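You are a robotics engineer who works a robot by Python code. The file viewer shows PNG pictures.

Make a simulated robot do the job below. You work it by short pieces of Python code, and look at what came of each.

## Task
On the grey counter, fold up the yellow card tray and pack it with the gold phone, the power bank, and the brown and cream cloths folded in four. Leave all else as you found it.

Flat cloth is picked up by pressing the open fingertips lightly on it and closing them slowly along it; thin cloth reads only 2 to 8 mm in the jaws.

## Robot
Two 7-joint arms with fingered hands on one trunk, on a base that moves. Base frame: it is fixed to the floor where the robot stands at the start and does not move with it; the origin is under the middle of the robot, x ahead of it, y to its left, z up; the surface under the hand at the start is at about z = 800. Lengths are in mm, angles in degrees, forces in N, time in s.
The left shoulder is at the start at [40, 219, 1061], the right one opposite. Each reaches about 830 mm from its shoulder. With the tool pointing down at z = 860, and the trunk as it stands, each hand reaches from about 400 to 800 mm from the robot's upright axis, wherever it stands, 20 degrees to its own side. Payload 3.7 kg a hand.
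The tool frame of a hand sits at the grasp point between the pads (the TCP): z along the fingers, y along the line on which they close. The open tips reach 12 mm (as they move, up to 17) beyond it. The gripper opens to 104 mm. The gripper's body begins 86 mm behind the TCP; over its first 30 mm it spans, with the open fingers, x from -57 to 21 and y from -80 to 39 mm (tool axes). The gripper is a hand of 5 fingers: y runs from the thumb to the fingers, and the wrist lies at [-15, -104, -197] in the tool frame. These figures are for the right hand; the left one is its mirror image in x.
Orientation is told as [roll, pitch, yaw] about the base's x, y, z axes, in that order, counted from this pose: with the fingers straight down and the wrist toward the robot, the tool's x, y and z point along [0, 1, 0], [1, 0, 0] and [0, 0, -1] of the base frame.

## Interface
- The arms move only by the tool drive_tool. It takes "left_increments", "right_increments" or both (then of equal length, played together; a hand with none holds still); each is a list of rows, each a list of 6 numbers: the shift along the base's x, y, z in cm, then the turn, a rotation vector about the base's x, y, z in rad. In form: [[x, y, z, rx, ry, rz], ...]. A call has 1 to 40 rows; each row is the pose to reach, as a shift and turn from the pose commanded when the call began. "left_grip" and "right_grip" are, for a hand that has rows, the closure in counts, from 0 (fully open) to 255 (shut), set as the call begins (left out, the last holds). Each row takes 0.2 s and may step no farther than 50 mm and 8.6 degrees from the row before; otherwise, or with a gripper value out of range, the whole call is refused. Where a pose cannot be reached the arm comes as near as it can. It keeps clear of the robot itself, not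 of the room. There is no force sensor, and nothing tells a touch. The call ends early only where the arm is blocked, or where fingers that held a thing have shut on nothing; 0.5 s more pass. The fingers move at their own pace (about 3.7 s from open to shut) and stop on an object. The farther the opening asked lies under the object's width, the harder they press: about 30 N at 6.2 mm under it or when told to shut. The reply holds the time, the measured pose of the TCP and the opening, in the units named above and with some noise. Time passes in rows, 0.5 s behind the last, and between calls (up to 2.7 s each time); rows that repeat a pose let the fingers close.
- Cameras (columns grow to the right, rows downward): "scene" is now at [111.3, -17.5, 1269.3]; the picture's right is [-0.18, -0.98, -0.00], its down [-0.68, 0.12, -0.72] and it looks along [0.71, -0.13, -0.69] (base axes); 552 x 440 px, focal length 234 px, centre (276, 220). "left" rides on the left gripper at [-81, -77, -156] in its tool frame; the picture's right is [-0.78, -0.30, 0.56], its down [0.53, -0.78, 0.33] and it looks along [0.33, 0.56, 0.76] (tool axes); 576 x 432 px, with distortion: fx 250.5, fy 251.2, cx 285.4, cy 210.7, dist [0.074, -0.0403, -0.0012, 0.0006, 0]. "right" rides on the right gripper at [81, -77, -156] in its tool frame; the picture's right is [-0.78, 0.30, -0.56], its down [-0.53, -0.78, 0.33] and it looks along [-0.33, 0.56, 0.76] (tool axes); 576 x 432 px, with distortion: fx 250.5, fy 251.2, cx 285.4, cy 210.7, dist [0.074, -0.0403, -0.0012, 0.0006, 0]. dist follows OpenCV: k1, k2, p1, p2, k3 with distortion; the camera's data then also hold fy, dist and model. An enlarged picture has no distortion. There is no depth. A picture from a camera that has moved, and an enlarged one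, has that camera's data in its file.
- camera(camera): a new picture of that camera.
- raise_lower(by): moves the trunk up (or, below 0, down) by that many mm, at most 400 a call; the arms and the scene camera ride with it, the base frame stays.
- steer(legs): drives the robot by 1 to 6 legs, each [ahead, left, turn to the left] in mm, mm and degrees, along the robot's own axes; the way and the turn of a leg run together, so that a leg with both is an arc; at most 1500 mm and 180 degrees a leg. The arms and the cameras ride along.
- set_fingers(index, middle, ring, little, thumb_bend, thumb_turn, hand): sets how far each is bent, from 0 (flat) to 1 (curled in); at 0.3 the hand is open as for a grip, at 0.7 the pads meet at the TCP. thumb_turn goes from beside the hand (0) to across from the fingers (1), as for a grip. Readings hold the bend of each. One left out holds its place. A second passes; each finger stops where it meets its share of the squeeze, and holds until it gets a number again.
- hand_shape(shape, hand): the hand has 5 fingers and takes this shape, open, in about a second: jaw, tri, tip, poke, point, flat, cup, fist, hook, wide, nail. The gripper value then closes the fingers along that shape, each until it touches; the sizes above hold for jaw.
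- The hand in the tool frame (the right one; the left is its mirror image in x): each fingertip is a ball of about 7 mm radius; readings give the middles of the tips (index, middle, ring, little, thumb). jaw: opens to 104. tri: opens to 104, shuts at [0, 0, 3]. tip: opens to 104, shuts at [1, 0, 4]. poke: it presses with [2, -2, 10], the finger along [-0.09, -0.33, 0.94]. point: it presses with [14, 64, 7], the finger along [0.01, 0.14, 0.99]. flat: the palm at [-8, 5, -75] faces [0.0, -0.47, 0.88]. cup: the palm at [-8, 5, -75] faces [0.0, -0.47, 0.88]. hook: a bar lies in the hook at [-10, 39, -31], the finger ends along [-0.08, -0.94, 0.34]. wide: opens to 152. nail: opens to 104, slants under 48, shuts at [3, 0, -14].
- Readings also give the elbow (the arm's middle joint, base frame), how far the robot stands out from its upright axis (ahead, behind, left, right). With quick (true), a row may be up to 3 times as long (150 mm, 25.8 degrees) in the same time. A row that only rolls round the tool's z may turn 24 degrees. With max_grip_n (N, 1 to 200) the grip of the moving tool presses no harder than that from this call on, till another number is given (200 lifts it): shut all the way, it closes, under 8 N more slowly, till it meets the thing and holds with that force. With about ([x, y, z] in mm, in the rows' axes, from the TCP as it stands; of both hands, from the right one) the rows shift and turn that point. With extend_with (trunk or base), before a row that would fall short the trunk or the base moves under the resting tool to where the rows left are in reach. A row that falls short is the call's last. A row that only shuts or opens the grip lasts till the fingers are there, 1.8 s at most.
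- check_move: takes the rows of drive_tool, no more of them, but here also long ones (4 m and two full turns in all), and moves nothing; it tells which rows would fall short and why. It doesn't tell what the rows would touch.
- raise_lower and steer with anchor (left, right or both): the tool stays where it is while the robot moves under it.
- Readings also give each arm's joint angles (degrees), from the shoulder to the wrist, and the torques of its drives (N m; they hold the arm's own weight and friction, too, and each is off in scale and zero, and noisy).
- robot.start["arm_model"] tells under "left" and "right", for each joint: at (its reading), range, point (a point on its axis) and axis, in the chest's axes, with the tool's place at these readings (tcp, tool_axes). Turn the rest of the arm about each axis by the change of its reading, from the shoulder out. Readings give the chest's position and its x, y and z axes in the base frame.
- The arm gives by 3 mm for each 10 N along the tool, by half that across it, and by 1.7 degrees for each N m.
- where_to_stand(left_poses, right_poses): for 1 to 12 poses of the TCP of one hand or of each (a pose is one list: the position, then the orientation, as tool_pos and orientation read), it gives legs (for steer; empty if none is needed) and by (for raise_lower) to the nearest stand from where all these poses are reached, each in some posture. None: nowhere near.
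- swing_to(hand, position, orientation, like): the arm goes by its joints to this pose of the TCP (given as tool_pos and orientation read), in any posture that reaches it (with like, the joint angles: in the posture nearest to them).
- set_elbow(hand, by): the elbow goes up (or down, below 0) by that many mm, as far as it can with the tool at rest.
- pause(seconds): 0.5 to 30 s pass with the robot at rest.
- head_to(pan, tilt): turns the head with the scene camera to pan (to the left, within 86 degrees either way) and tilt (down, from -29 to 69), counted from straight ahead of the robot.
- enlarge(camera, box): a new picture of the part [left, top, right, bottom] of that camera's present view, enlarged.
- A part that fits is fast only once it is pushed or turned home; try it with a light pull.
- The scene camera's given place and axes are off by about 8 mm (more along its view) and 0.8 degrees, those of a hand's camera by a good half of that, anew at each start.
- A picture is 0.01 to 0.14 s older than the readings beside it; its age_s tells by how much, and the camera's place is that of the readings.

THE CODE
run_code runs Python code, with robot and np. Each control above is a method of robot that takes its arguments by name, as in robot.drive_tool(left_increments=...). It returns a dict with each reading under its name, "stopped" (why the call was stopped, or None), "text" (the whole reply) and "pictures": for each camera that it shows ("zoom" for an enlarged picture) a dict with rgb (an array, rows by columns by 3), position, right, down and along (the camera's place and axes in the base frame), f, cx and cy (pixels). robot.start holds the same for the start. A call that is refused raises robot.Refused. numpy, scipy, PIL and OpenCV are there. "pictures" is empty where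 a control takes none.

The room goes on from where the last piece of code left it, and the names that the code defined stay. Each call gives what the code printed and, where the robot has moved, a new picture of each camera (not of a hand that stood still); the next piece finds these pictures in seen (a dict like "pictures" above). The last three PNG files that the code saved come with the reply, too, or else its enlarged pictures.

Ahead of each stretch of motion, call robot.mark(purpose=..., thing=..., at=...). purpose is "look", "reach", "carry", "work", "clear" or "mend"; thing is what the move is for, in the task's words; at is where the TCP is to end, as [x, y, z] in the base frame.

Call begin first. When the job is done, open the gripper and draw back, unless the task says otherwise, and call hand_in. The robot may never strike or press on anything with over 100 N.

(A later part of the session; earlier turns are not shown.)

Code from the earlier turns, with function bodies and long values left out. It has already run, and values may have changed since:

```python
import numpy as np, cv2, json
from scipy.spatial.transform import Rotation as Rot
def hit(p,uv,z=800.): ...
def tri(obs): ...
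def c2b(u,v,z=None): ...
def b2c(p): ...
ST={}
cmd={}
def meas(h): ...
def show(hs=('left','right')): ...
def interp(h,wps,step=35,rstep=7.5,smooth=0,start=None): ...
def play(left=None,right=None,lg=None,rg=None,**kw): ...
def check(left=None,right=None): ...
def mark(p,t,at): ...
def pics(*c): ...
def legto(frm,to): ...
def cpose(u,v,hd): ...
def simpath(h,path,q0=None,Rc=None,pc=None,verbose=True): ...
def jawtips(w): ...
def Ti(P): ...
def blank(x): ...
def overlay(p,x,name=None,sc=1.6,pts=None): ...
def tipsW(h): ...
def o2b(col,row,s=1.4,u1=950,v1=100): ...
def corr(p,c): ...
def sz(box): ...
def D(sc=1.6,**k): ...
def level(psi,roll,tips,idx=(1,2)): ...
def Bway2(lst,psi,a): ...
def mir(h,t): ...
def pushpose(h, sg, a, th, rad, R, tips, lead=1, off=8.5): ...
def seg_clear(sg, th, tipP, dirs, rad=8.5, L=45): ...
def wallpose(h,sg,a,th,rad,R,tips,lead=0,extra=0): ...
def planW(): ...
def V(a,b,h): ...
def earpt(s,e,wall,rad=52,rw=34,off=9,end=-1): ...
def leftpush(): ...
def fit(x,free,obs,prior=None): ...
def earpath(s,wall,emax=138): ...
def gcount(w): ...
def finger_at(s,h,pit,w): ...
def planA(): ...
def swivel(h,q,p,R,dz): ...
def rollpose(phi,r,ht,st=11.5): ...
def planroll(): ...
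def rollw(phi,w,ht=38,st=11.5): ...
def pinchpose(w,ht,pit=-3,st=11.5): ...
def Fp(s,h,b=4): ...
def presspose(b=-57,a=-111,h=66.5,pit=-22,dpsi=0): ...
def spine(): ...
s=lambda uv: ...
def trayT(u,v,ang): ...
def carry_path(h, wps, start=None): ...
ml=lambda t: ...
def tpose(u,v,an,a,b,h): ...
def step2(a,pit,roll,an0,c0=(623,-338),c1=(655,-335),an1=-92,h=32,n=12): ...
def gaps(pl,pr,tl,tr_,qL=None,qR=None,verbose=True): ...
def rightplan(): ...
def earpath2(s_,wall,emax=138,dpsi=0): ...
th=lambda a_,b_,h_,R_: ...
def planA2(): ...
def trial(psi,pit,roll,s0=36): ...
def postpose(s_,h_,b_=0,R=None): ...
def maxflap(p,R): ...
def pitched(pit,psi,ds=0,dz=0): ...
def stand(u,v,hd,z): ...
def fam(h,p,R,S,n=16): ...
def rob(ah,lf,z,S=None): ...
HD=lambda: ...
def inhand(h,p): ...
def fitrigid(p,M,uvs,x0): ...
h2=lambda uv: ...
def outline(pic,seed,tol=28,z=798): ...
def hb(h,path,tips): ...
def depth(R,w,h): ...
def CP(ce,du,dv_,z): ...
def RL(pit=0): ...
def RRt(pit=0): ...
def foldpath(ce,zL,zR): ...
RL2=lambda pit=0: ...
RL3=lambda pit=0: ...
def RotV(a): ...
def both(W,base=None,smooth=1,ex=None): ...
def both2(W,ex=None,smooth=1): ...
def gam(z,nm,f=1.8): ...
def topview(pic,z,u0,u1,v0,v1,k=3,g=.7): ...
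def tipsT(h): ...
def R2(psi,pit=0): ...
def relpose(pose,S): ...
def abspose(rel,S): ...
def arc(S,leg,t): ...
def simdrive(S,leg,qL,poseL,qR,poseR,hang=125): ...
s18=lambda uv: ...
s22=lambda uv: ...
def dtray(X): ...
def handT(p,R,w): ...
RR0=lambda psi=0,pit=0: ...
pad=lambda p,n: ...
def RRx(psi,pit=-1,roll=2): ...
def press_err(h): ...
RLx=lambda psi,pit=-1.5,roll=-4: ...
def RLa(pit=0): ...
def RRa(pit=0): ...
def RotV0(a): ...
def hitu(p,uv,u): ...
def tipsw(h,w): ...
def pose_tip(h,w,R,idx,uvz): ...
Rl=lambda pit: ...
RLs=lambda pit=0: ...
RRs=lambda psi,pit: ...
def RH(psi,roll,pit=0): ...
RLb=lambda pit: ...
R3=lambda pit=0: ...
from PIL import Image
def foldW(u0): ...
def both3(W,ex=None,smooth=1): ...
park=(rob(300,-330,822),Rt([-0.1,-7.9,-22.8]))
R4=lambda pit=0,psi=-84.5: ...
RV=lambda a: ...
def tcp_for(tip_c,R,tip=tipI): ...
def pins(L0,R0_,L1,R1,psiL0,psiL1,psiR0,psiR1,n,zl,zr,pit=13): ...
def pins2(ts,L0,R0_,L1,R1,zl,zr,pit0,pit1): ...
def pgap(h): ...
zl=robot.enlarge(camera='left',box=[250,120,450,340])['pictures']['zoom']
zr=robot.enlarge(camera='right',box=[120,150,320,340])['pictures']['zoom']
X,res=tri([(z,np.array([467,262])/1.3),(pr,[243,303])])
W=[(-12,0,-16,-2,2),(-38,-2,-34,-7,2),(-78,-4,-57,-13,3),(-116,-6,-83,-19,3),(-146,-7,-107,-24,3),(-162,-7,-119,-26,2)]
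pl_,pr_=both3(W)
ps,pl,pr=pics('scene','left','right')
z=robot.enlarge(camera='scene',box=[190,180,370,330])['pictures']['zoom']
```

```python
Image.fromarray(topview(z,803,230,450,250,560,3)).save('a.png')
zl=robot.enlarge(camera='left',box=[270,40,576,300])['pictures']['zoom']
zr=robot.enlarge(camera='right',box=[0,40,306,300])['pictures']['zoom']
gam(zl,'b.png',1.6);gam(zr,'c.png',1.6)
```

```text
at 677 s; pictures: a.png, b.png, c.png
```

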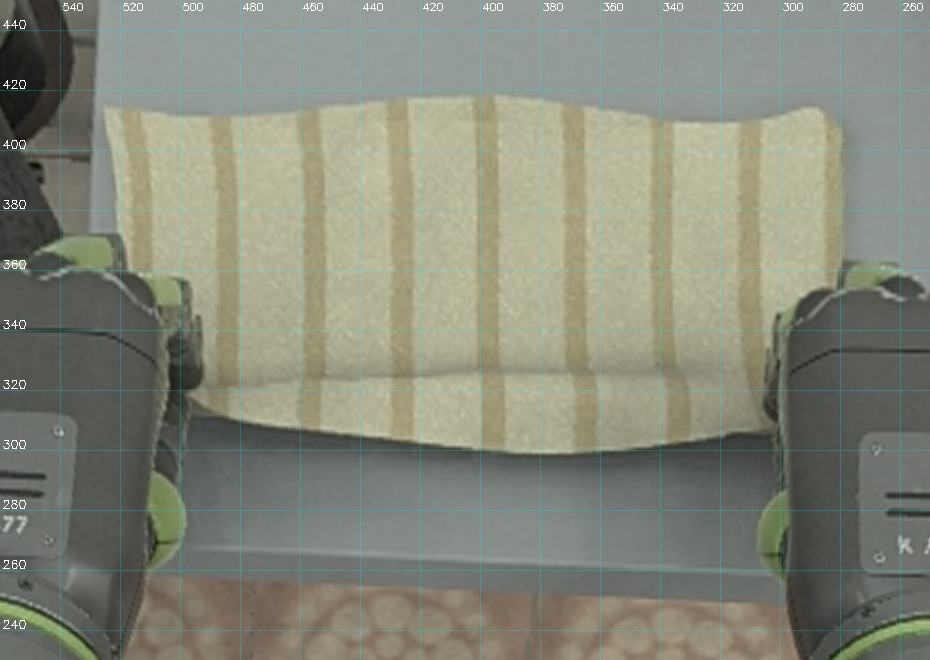

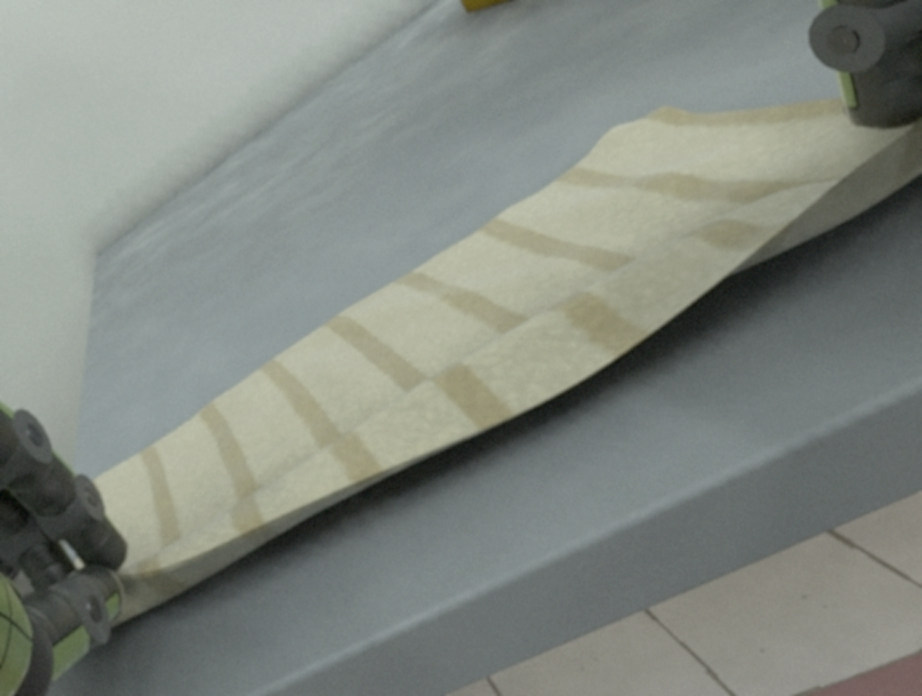

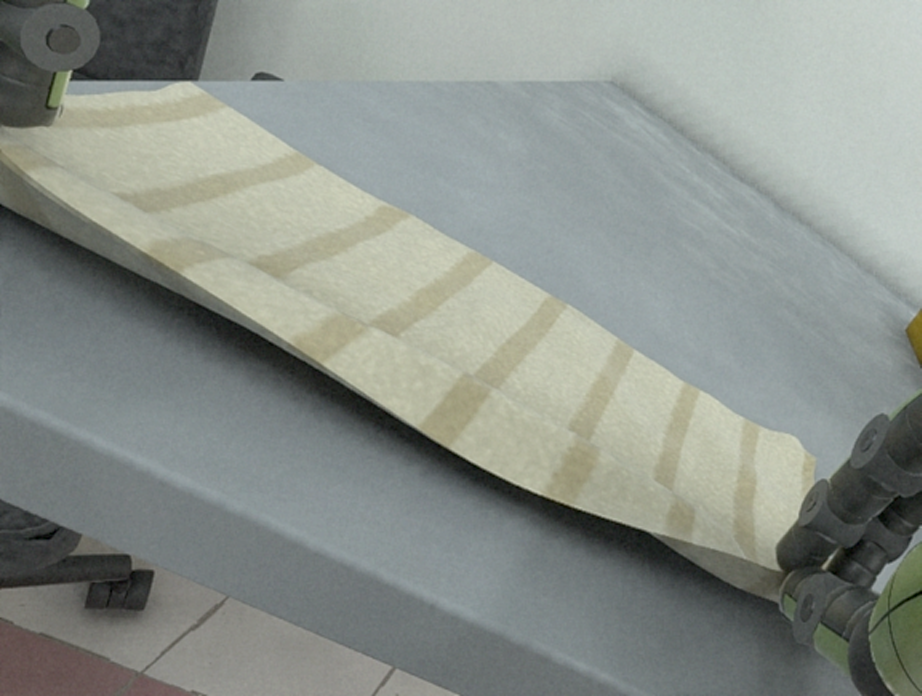

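```python
B0={'left':cmd['left'],'right':cmd['right']}
W=[(0,0,.5,0,5),(-12,0,5,2,2),(-16,0,18,6,2),(-10,0,42,14,2)]
pl_,pr_=both3(W)
check(pl_,pr_)
mark('clear','cream cloth',pl_[-1][0])
r=play(pl_,pr_,lg=gcount(24),rg=gcount(24))
show()
ps,pl,pr=pics('scene','left','right')
z=robot.enlarge(camera='scene',box=[190,180,370,330])['pictures']['zoom']
Image.fromarray(topview(z,803,230,450,250,560,3)).save('a.png')
```

```text
left every row is in reach
left fingertips at the last pose, as now bent (base frame): [[383.0, 432.0, 865.0], [385.0, 449.0, 864.0], [385.0, 466.0, 865.0], [387.0, 482.0, 876.0], [373.0, 440.0, 865.0]]
right every row is in reach
right fingertips at the last pose, as now bent (base frame): [[337.0, 238.0, 861.0], [333.0, 223.0, 862.0], [326.0, 207.0, 862.0], [321.0, 191.0, 873.0], [325.0, 235.0, 860.0]]
t 680.0 stopped None base [-42.9, 403.5, -10.6] chest z 1211.8
left pos [375.2 440.8 865. ] c [288.6 501.8 865. ] ori [-3.3, -17.8, -12.3] err [ 0.8  0.3 -0.4] w 24.1 jaw
    q [14.6, 38.7, -53.8, 131.2, -12.5, -75.9, 65.1] elbow c [  2.  791.6 966. ] clear board 288 wall 618
right pos [329.2 234.7 863.1] c [280.9 290.8 863.1] ori [3.2, -16.4, -12.6] err [-0.1  0.4  0.3] w 23.3 jaw
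    q [57.2, 39.5, -101.5, 130.2, -3.8, -89.5, 101.8] elbow c [ 135.8  -19.7 1070. ] clear board 101 wall 626
at 680 s; pictures: scene, right, left, a.png
```

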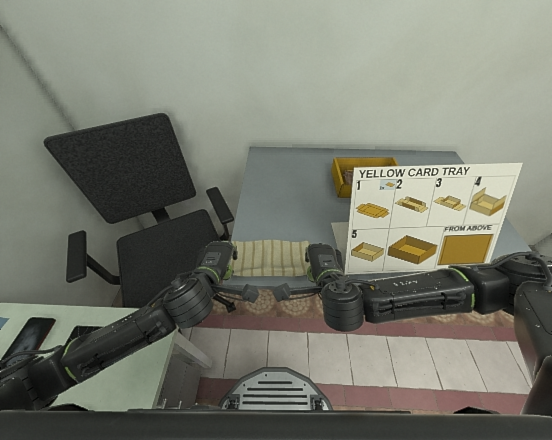

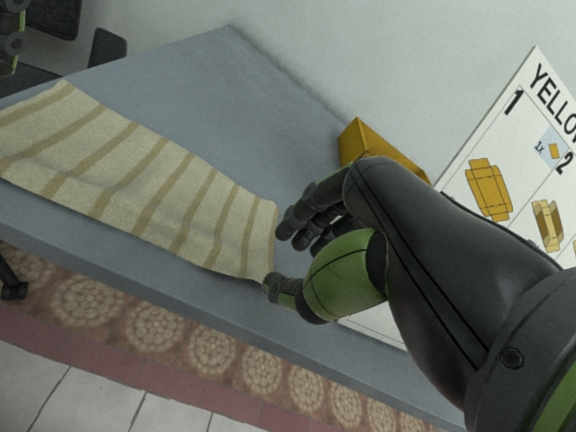

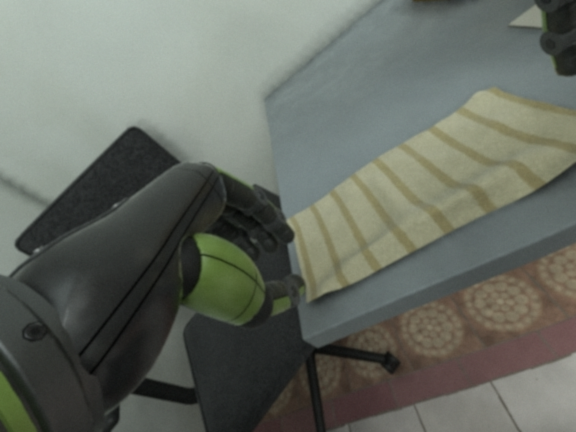

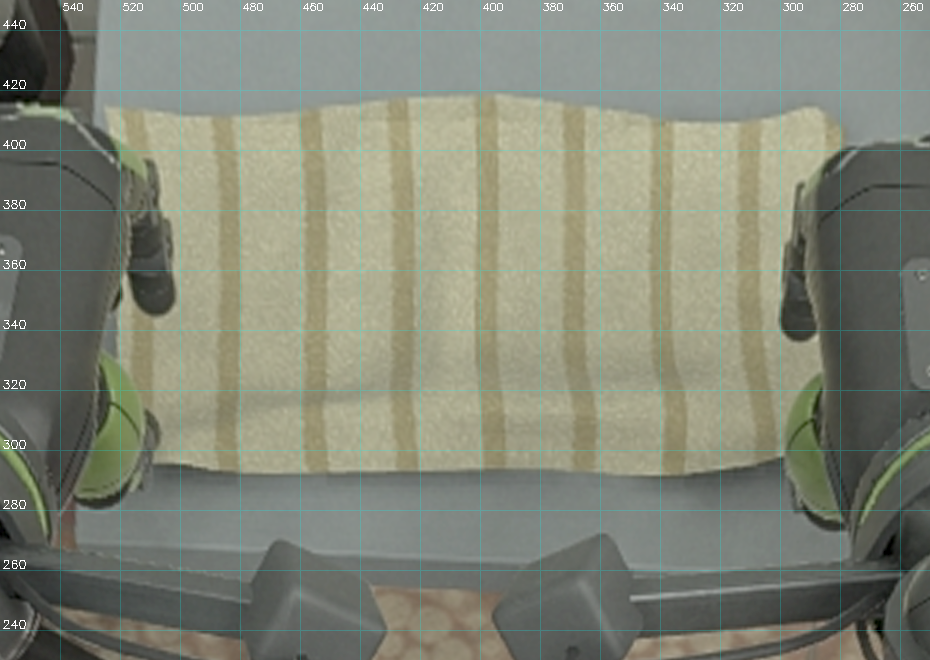

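```python
for nm,uv in(('near-left',[308,301]),('far-left',[288,218]),('far-right',[492,88]),('mid fold',[447,234]),('mid hem',[378,159])):
    print('L',nm,b2c(hit(pl,[uv],801)[0]))
for nm,uv in(('far-left',[64,80]),('far-right',[277,205]),('near-right',[268,283]),('mid fold',[104,222]),('mid hem',[189,150])):
    print('R',nm,b2c(hit(pr,[uv],801)[0]))
Image.fromarray(topview(pl,801,250,450,250,560,3)).save('a.png')
Image.fromarray(topview(pr,801,250,450,250,560,3)).save('b.png')
print(park[0],b2c(park[0]))
```

```text
L near-left [288.9 521.9 801. ]
L far-left [407.3 521.2 801. ]
L far-right [402.5 275.1 801. ]
L mid fold [284.7 395.9 801. ]
L mid hem [407.4 393.9 801. ]
R far-left [400.  517.1 801. ]
R far-right [406.3 277.2 801. ]
R near-right [296.  269.4 801. ]
R mid fold [283.4 410.9 801. ]
R mid hem [408.4 397.7 801. ]
[191.3  23.9 822. ] [183.7  58.4 822. ]
at 680 s; pictures: a.png, b.png
```

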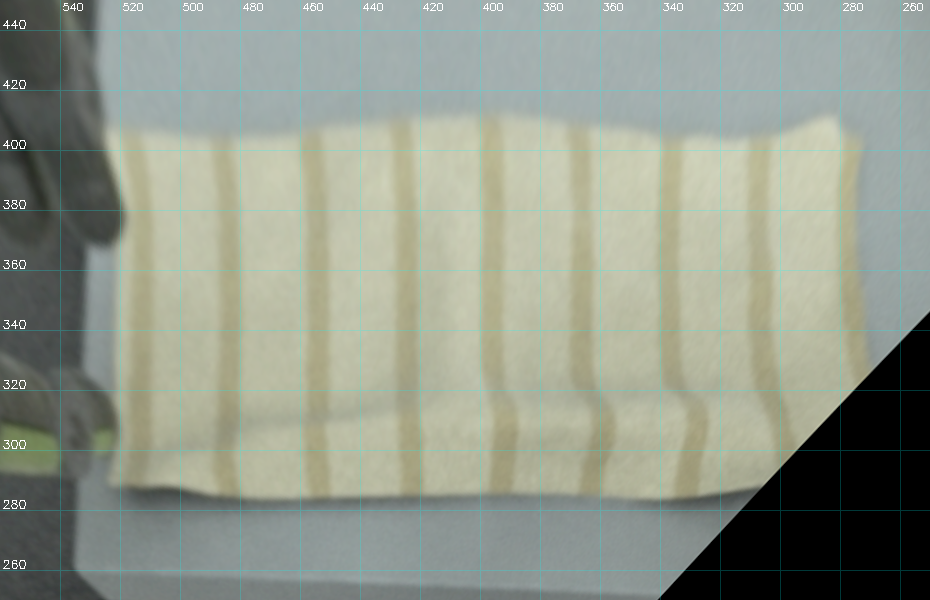

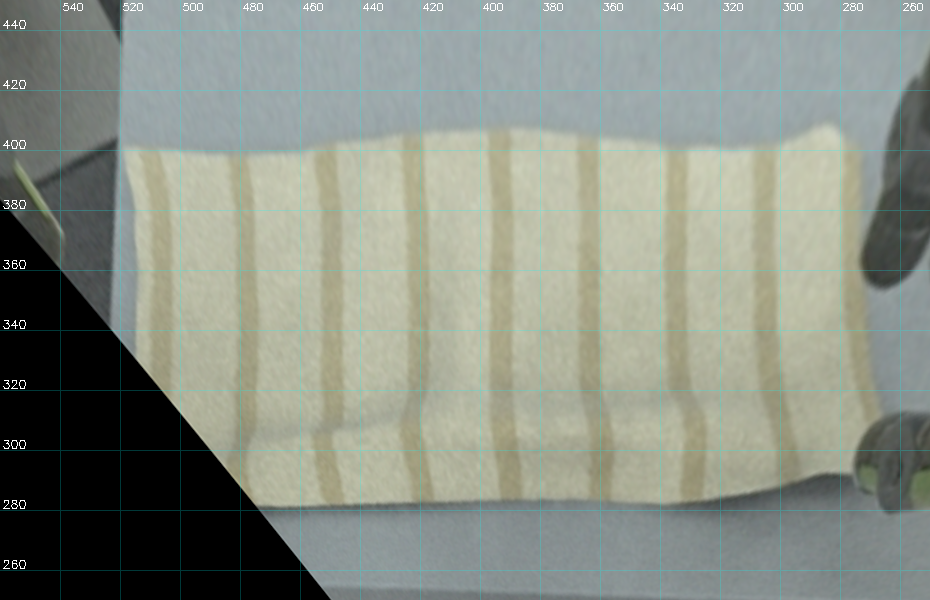

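```python
PS2=-88.
Rp=R4(0,PS2)
def slerp(Ra,Rb,t): return Rot.from_rotvec(Rot.from_matrix(Rb@Ra.T).as_rotvec()*t).as_matrix()@Ra
Rl0=cmd['left'][1]; Rr0=cmd['right'][1]
pl_=interp('left',[(c2b(302,490,872),slerp(Rl0,Rp,.25),3),(c2b(325,440,866),slerp(Rl0,Rp,.7),5),(c2b(337,399,832),Rp,5)],smooth=1)
pr_=interp('right',[(c2b(245,262,866),slerp(Rr0,park[1],.3),2),(c2b(212,180,845),slerp(Rr0,park[1],.7),3),(park[0],park[1],5)],smooth=1)
check(pl_,pr_)
gaps(pl_,pr_,ml(jawtips(78)),jawtips(24))
print('board',hb('right',pr_,jawtips(24)),len(pl_),len(pr_))
```

```text
left every row is in reach
left fingertips at the last pose, as now bent (base frame): [[396.0, 313.0, 828.0], [412.0, 310.0, 828.0], [428.0, 307.0, 832.0], [444.0, 304.0, 844.0], [407.0, 351.0, 828.0]]
right every row is in reach
right fingertips at the last pose, as now bent (base frame): [[212.0, 22.0, 820.0], [205.0, 6.0, 820.0], [198.0, -8.0, 824.0], [193.0, -24.0, 838.0], [173.0, 31.0, 816.0]]
left end q [ 57.9  27.9 -77.   85.2  87.2 -54.4 -41.2] elbow c [ 172.8  737.8 1062.4] min board 179 wall 498 err 0.0
right end q [  51.7   84.2 -110.5  136.1  -14.2  -61.5  109.4] elbow c [ -44.4 -144.1 1176. ] min board 106 wall 640 err 0.0
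gaps [14, 41, 73, 106, 136, 168, 198, 229, 258, 274, 270, 268, 266, 265]
board 59.05782453908152 14 10
at 680 s; pictures: scene
```

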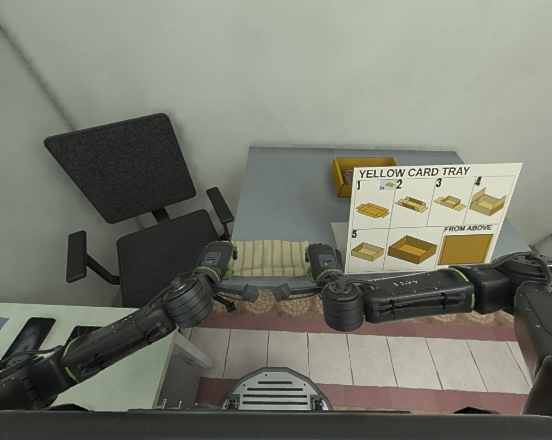

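```python
mark('reach','cream cloth',pl_[-1][0])
r=play(pl_,pr_,lg=gcount(78))
show()
def tipsW(h='left'):
    p,R=meas(h); t=np.array(ST[h+'_fingertips'])
    return np.array([b2c(p+R@x) for x in t]).round(1)
print(np.array(ST['left_fingertips'])); print(tipsW())
ps,pl=pics('scene','left')
Image.fromarray(topview(pl,801,250,450,250,560,3)).save('a.png')
z=robot.enlarge(camera='scene',box=[190,180,370,330])['pictures']['zoom']; gam(z,'b.png',1.3)
```

```text
t 683.9 stopped None base [-42.9, 403.5, -10.6] chest z 1211.1
left pos [404.2 330.5 831.6] c [337.2 398.6 831.6] ori [-1.4, -1.3, -98.6] err [ 0.1 -0.4 -0.4] w 76.7 jaw
    q [57.2, 28.2, -75.7, 85.5, 87.2, -55.2, -41.7] elbow c [ 171.3  738.7 1060.1] clear board 180 wall 498
right pos [191.7  23.1 821.8] c [184.3  57.6 821.8] ori [0.1, -7.8, -22.7] err [ 0.4 -0.8 -0.2] w 23.3 jaw
    q [50.5, 84.6, -109.2, 136.7, -14.3, -61.5, 109.1] elbow c [ -46.2 -145.9 1176. ] clear board 144 wall 712
[[ -5.9  46.3   3.8]
 [ 11.4  46.1   4.3]
 [ 27.9  45.9  -0.2]
 [ 42.1  45.8 -13.6]
 [  1.4 -47.    2.8]]
[[332.8 352.1 829. ]
 [350.  352.8 828.1]
 [366.6 353.7 832.2]
 [381.1 354.6 845.2]
 [337.  445.6 827.7]]
at 684 s; pictures: scene, right, left, a.png, b.png
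```

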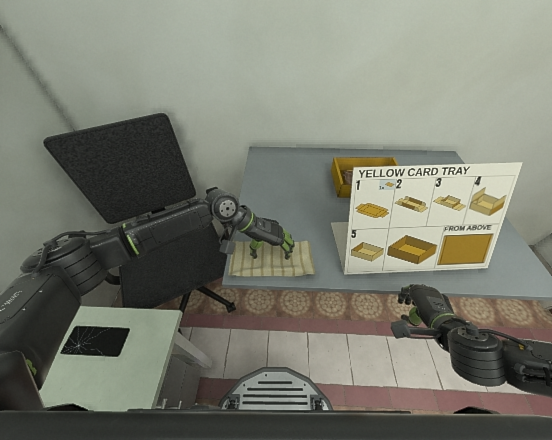

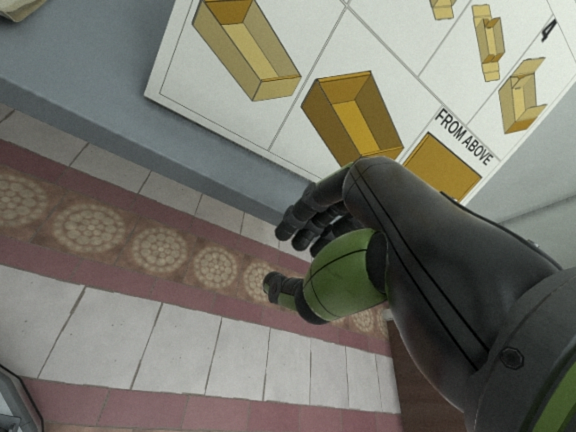

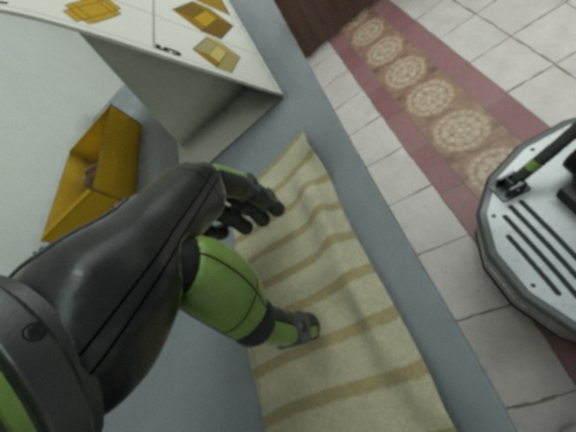

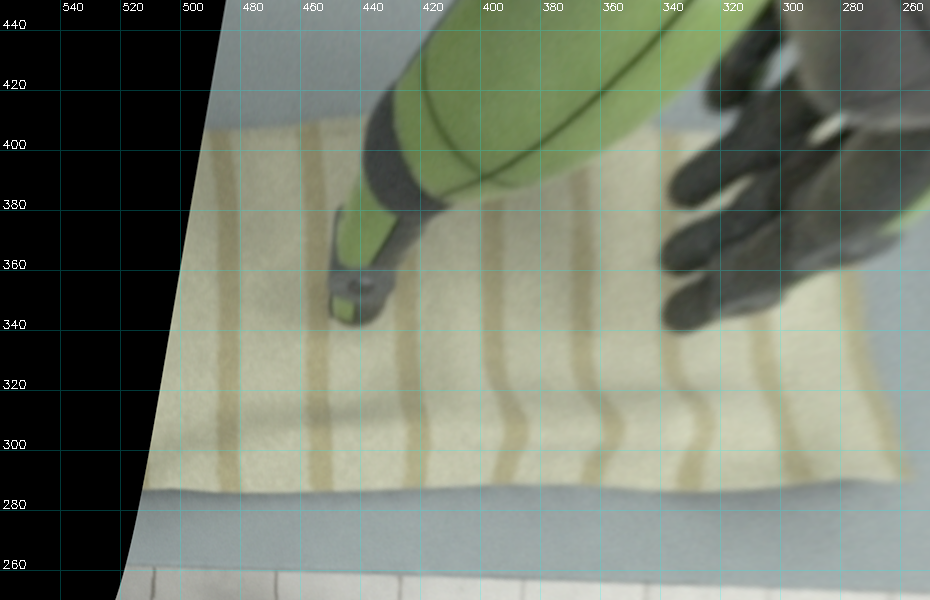

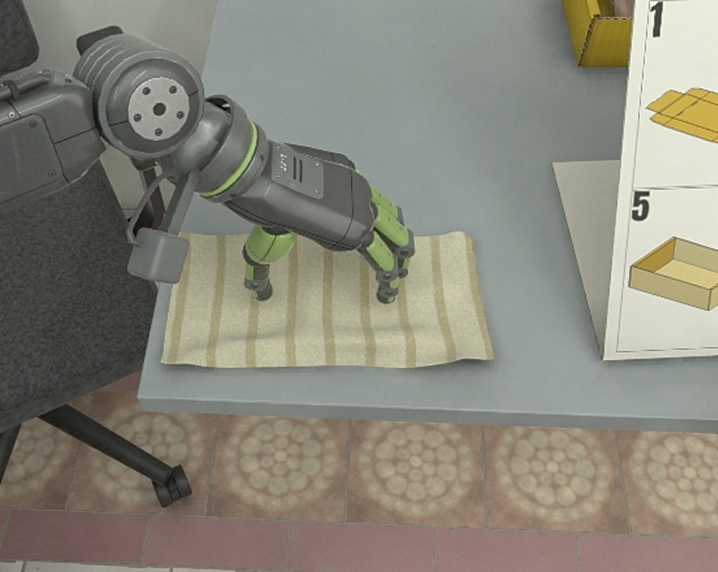

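```python
Rp=R4(0.4,PS2)
t0=np.array(ST['left_fingertips'])
path=interp('left',[(c2b(337,399,816),Rp,2),(c2b(337,399,808.6),Rp,2)])
mark('reach','cream cloth',path[-1][0])
r=play(path)
print('press',press_err('left'),ST['left_orientation'],ST['left_width'])
print(np.array(ST['left_fingertips'])-t0); print(tipsW())
z=robot.enlarge(camera='scene',box=[215,215,335,295])['pictures']['zoom']; gam(z,'a.png',1.5)
zA=z; plA=pics('left')[0]
```

```text
press 3.0 [-1.3, -1.0, -98.6] 76.4
[[ 0.   0.   0. ]
 [-0.5 -0.8 -0.7]
 [ 0.   0.   0. ]
 [ 0.   0.   0. ]
 [ 0.   0.   0. ]]
[[332.8 351.8 808.7]
 [349.6 353.4 808.5]
 [366.7 353.4 812. ]
 [381.1 354.2 825. ]
 [337.  445.3 807.9]]
at 685 s; pictures: scene, left, a.png
```

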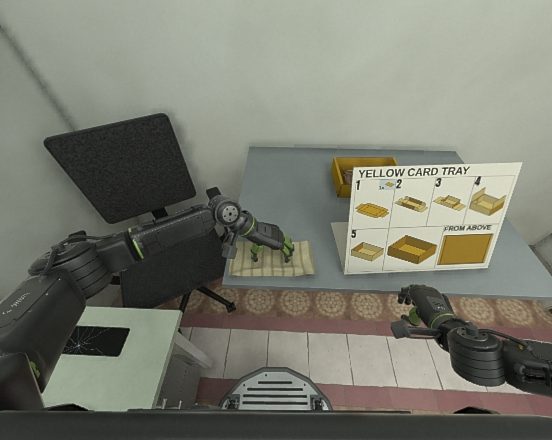

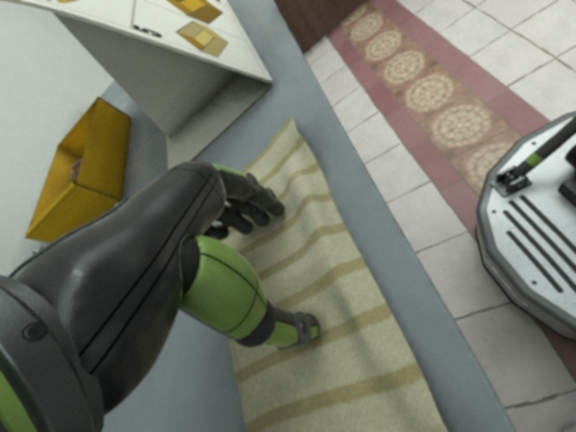

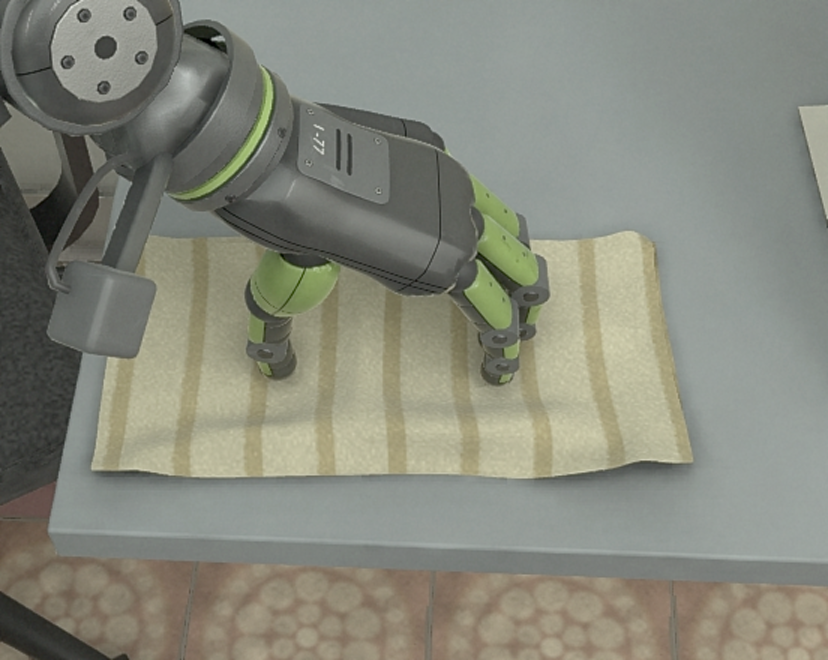

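```python
path=interp('left',[(c2b(337,399,807.6),Rp,1),(c2b(337,399,807.6),Rp,3)])
mark('work','cream cloth',path[-1][0])
r=play(path,lg=gcount(44))
print('press',press_err('left'),ST['left_orientation'],ST['left_width'])
print(np.array(ST['left_fingertips'])); print(tipsW())
z=robot.enlarge(camera='scene',box=[215,215,335,295])['pictures']['zoom']; gam(z,'a.png',1.5)
zl=robot.enlarge(camera='left',box=[200,100,460,432])['pictures']['zoom']; gam(zl,'b.png',1.6)
zr=robot.enlarge(camera='right',box=[0,0,120,90])['pictures']['zoom']; gam(zr,'c.png',1.2)
```

```text
press 2.6000000000000227 [-1.3, -1.2, -98.7] 33.4
[[ -6.1  19.1   3.7]
 [ 10.7  22.7   2.4]
 [ 26.6  22.    0.9]
 [ 43.2  24.7 -11.4]
 [ -1.  -11.8   0.4]]
[[332.3 377.3 807. ]
 [349.2 374.2 808. ]
 [365.1 375.4 809.2]
 [382.1 373.5 821.1]
 [336.5 408.4 809.6]]
at 687 s; pictures: scene, left, a.png, b.png, c.png
```

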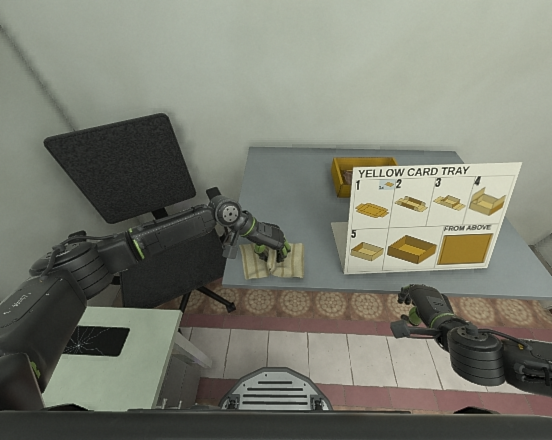

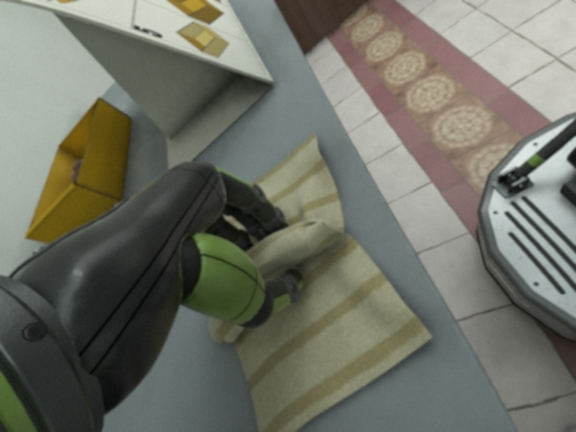

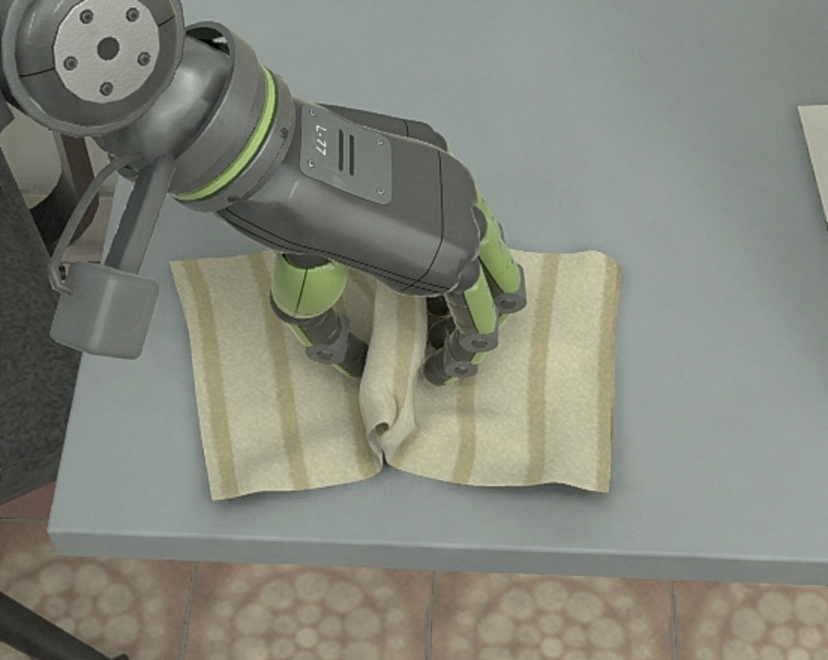

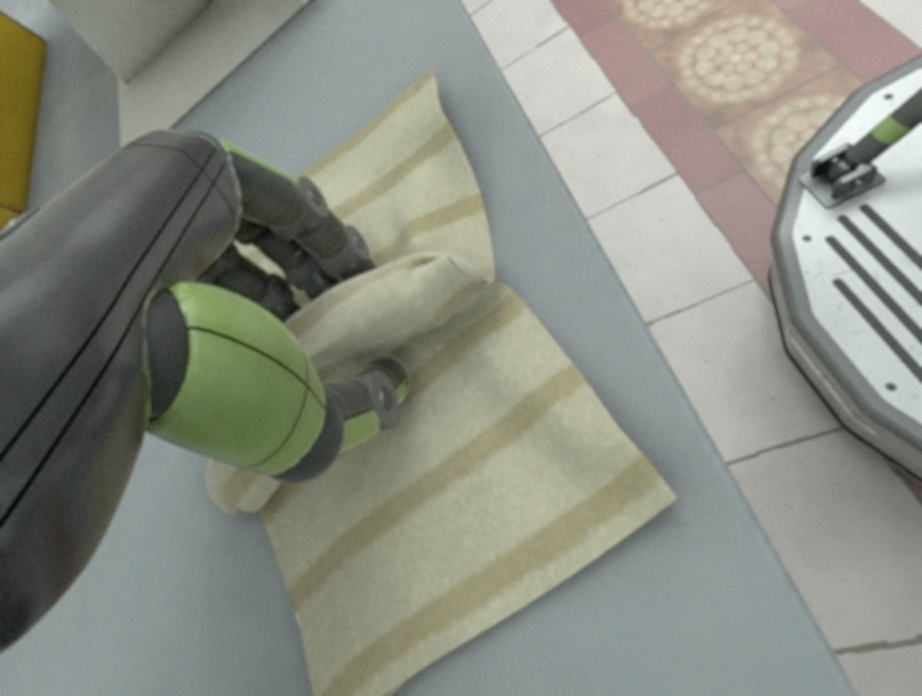

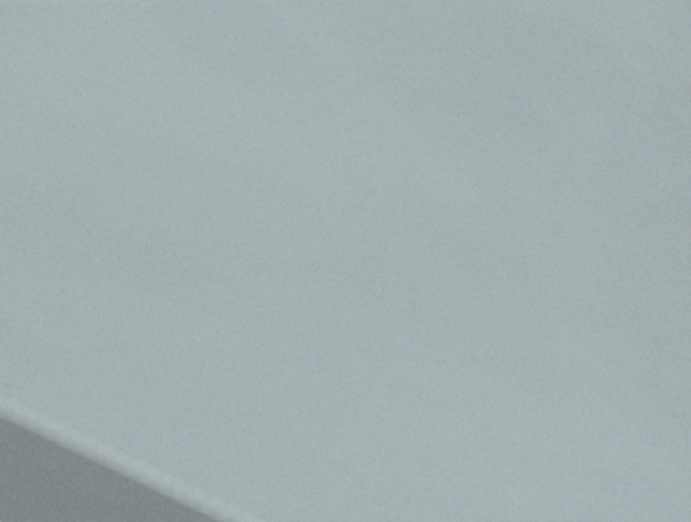

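```python
r=play([cmd['left']]*4,lg=255)
print('press',press_err('left'),ST['left_width'],pgap('left')); print(np.array(ST['left_fingertips']).tolist())
z=robot.enlarge(camera='scene',box=[215,215,335,295])['pictures']['zoom']; gam(z,'a.png',1.5)
if max(pgap('left'))>9.5:
    path=interp('left',[(c2b(337,399,818),Rp,2),(c2b(337,399,848),Rp,3)])
    mark('work','cream cloth',path[-1][0])
    r=play(path)
    print(ST['left_width'],pgap('left'))
z=robot.enlarge(camera='scene',box=[215,215,335,295])['pictures']['zoom']; gam(z,'b.png',1.5)
zl=robot.enlarge(camera='left',box=[180,100,440,400])['pictures']['zoom']; gam(zl,'c.png',1.6)
```

```text
press 3.199999999999932 12.6 (np.float64(14.5), np.float64(14.8))
[[-4.8, 11.3, 3.0], [10.5, 11.6, 2.7], [26.1, 8.9, 1.5], [42.7, 10.7, -11.8], [-0.5, -3.2, -0.8]]
7.4 (np.float64(13.2), np.float64(10.3))
at 690 s; pictures: scene, left, a.png, b.png, c.png
```

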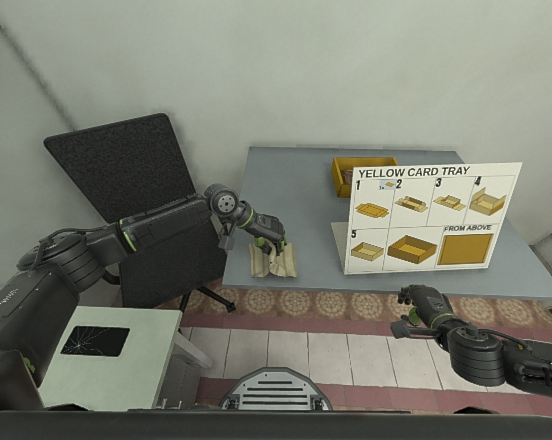

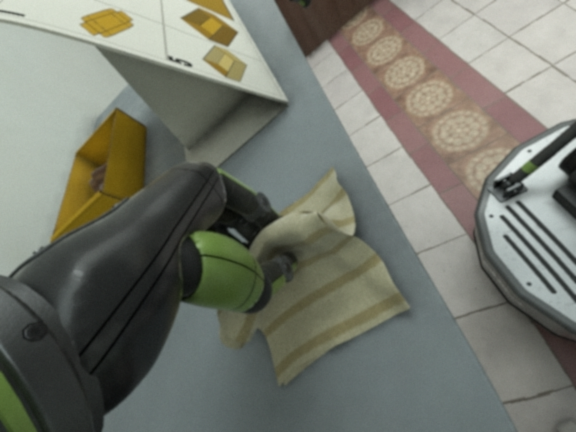

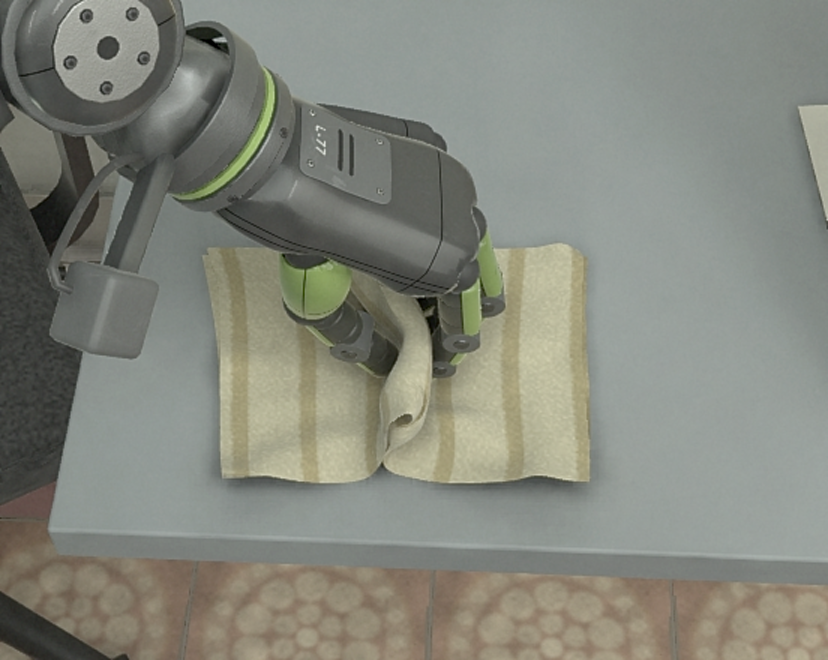

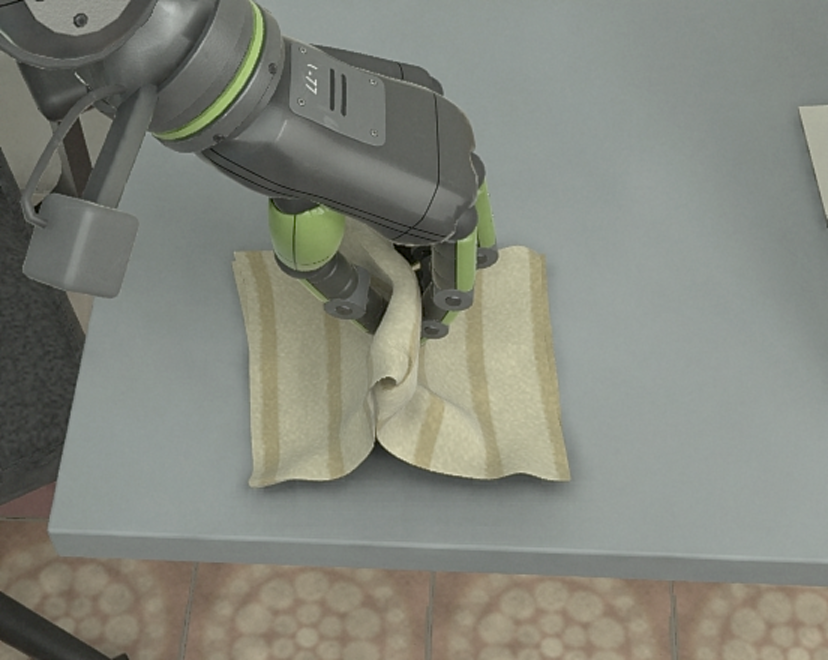

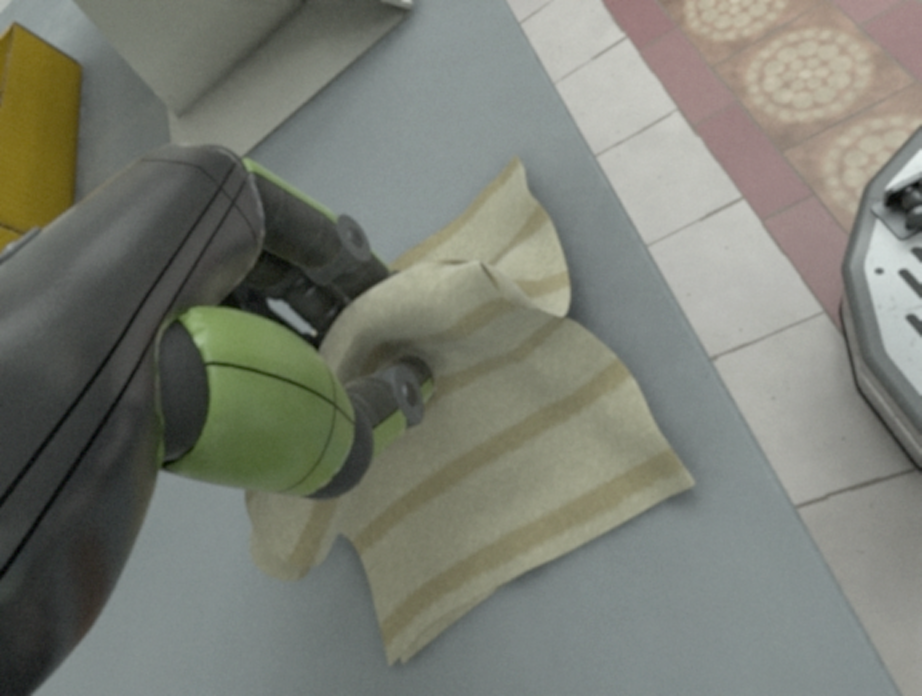

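```python
path=interp('left',[(c2b(337,399,880),Rp,3),(c2b(340,399,925),Rp,4)],smooth=1)
mark('work','cream cloth',path[-1][0])
r=play(path)
print(ST['left_width'],pgap('left'))
z=robot.enlarge(camera='scene',box=[205,190,335,290])['pictures']['zoom']; gam(z,'a.png',1.5)
zl=robot.enlarge(camera='left',box=[180,140,400,380])['pictures']['zoom']; gam(zl,'b.png',1.6)
show(('left',))
```

```text
7.2 (np.float64(13.2), np.float64(10.3))
t 691.5 stopped None base [-42.9, 403.5, -10.6] chest z 1211.9
left pos [407.6 330.8 924.9] c [340.5 399.5 924.9] ori [-1.4, -0.8, -98.6] err [ 0.6  0.4 -0.1] w 7.2 jaw
    q [65.6, 30.2, -72.4, 92.7, 90.1, -63.3, -33.1] elbow c [ 186.7  748.5 1101.1] clear board 184 wall 495
at 692 s; pictures: scene, left, a.png, b.png
```

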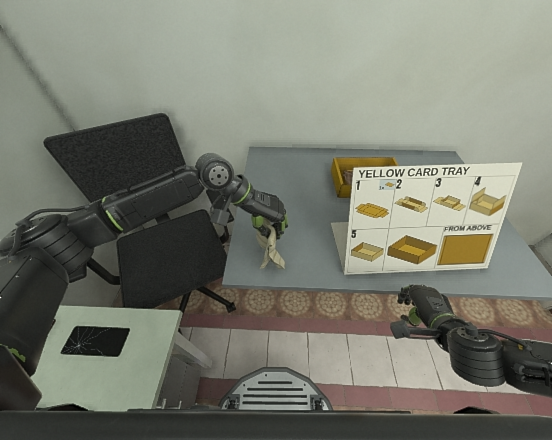

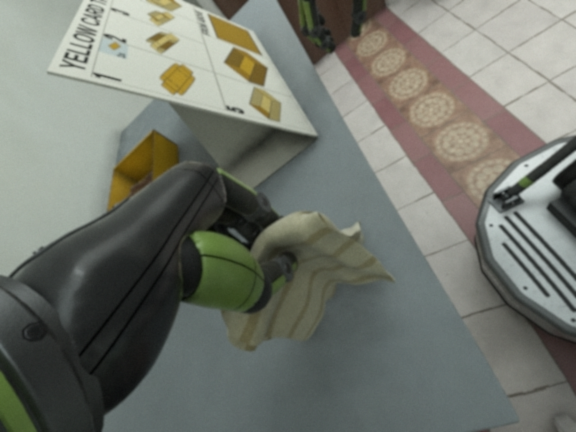

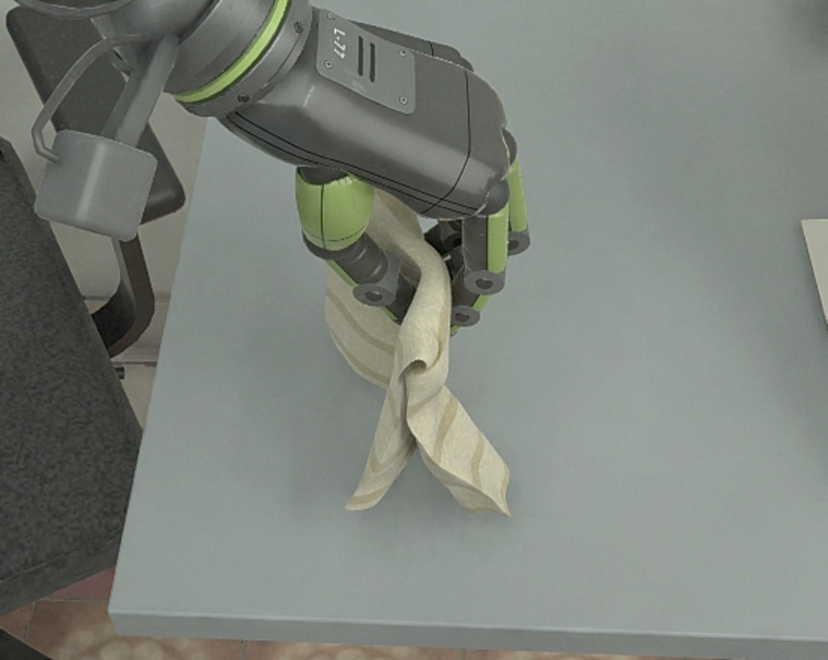

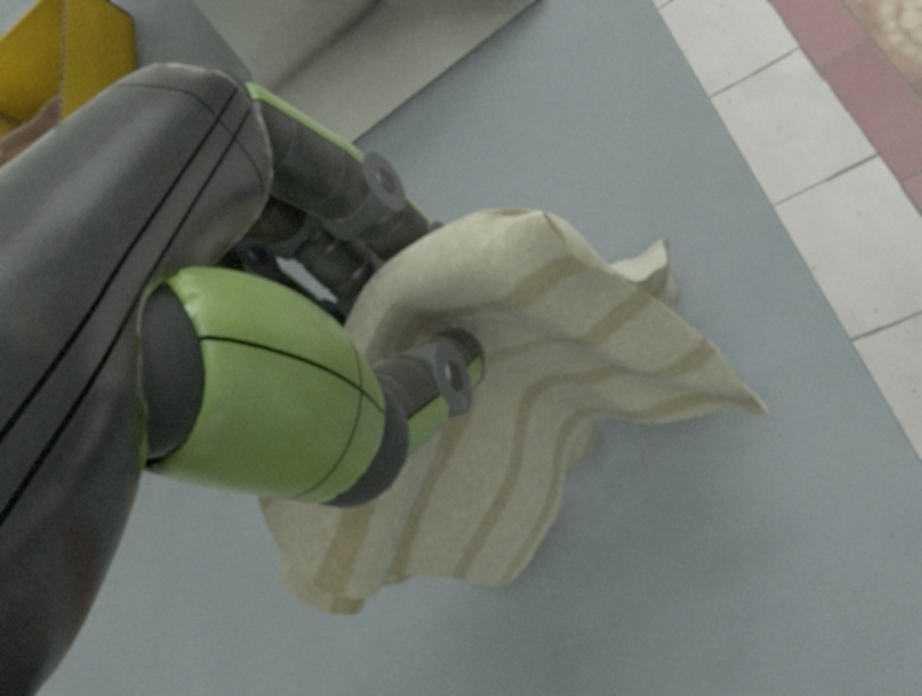

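```python
SB=np.array(ST['robot x, y, heading']); SF=cpose(62,278,-46)
hov=(c2b(674,215,985),R2(-90,30))
car=abspose(relpose(hov,SF),SB)
print('car c',b2c(car[0]))
pl_=interp('left',[(cmd['left'][0]+(car[0]-cmd['left'][0])*np.array([.3,.3,.7]),slerp(cmd['left'][1],car[1],.3),4),(car[0],car[1],8)],step=30,rstep=5,smooth=2)
print(len(pl_)); check(pl_)
o=simpath('left',pl_)
leg=legto(SB,SF); print(leg)
simdrive(SB,leg,o[-1][0],car,np.array(ST['right_joint angles']),cmd['right'],hang=100)
```

```text
car c [355.4 784.6 985. ]
15
left every row is in reach
left fingertips at the last pose, as now bent (base frame): [[491.0, 697.0, 977.0], [505.0, 709.0, 978.0], [517.0, 720.0, 980.0], [535.0, 723.0, 990.0], [490.0, 708.0, 986.0]]
left end q [ 77.6  61.4 -72.8  81.3  88.4 -88.9 -23.5] elbow c [  92.2  874.9 1182.4] min board 203 wall 473 err 0.0
[212.59624276167048, -33.37386234830182, -45.9]
[-116.  389.] 0 left [355.0, 785.0, 985.0] 519 462 right [184.0, 58.0, 822.0] 79 676
[-89. 383.] -6 left [419.0, 730.0, 985.0] 460 399 right [175.0, 25.0, 822.0] 89 685
[-64. 375.] -12 left [477.0, 669.0, 985.0] 402 343 right [164.0, -8.0, 822.0] 103 697
[-39. 365.] -17 left [528.0, 603.0, 985.0] 344 292 right [149.0, -40.0, 822.0] 120 713
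[-16. 352.] -23 left [573.0, 532.0, 985.0] 289 247 right [131.0, -70.0, 822.0] 141 732
[  6. 336.] -29 left [610.0, 457.0, 985.0] 238 210 right [110.0, -98.0, 822.0] 164 755
[ 27. 319.] -35 left [639.0, 379.0, 985.0] 194 180 right [87.0, -123.0, 822.0] 191 781
[ 45. 299.] -40 left [661.0, 298.0, 985.0] 165 159 right [61.0, -147.0, 822.0] 220 808
[ 62. 278.] -46 left [674.0, 215.0, 985.0] 156 146 right [33.0, -167.0, 822.0] 252 824
at 692 s; pictures: scene
```

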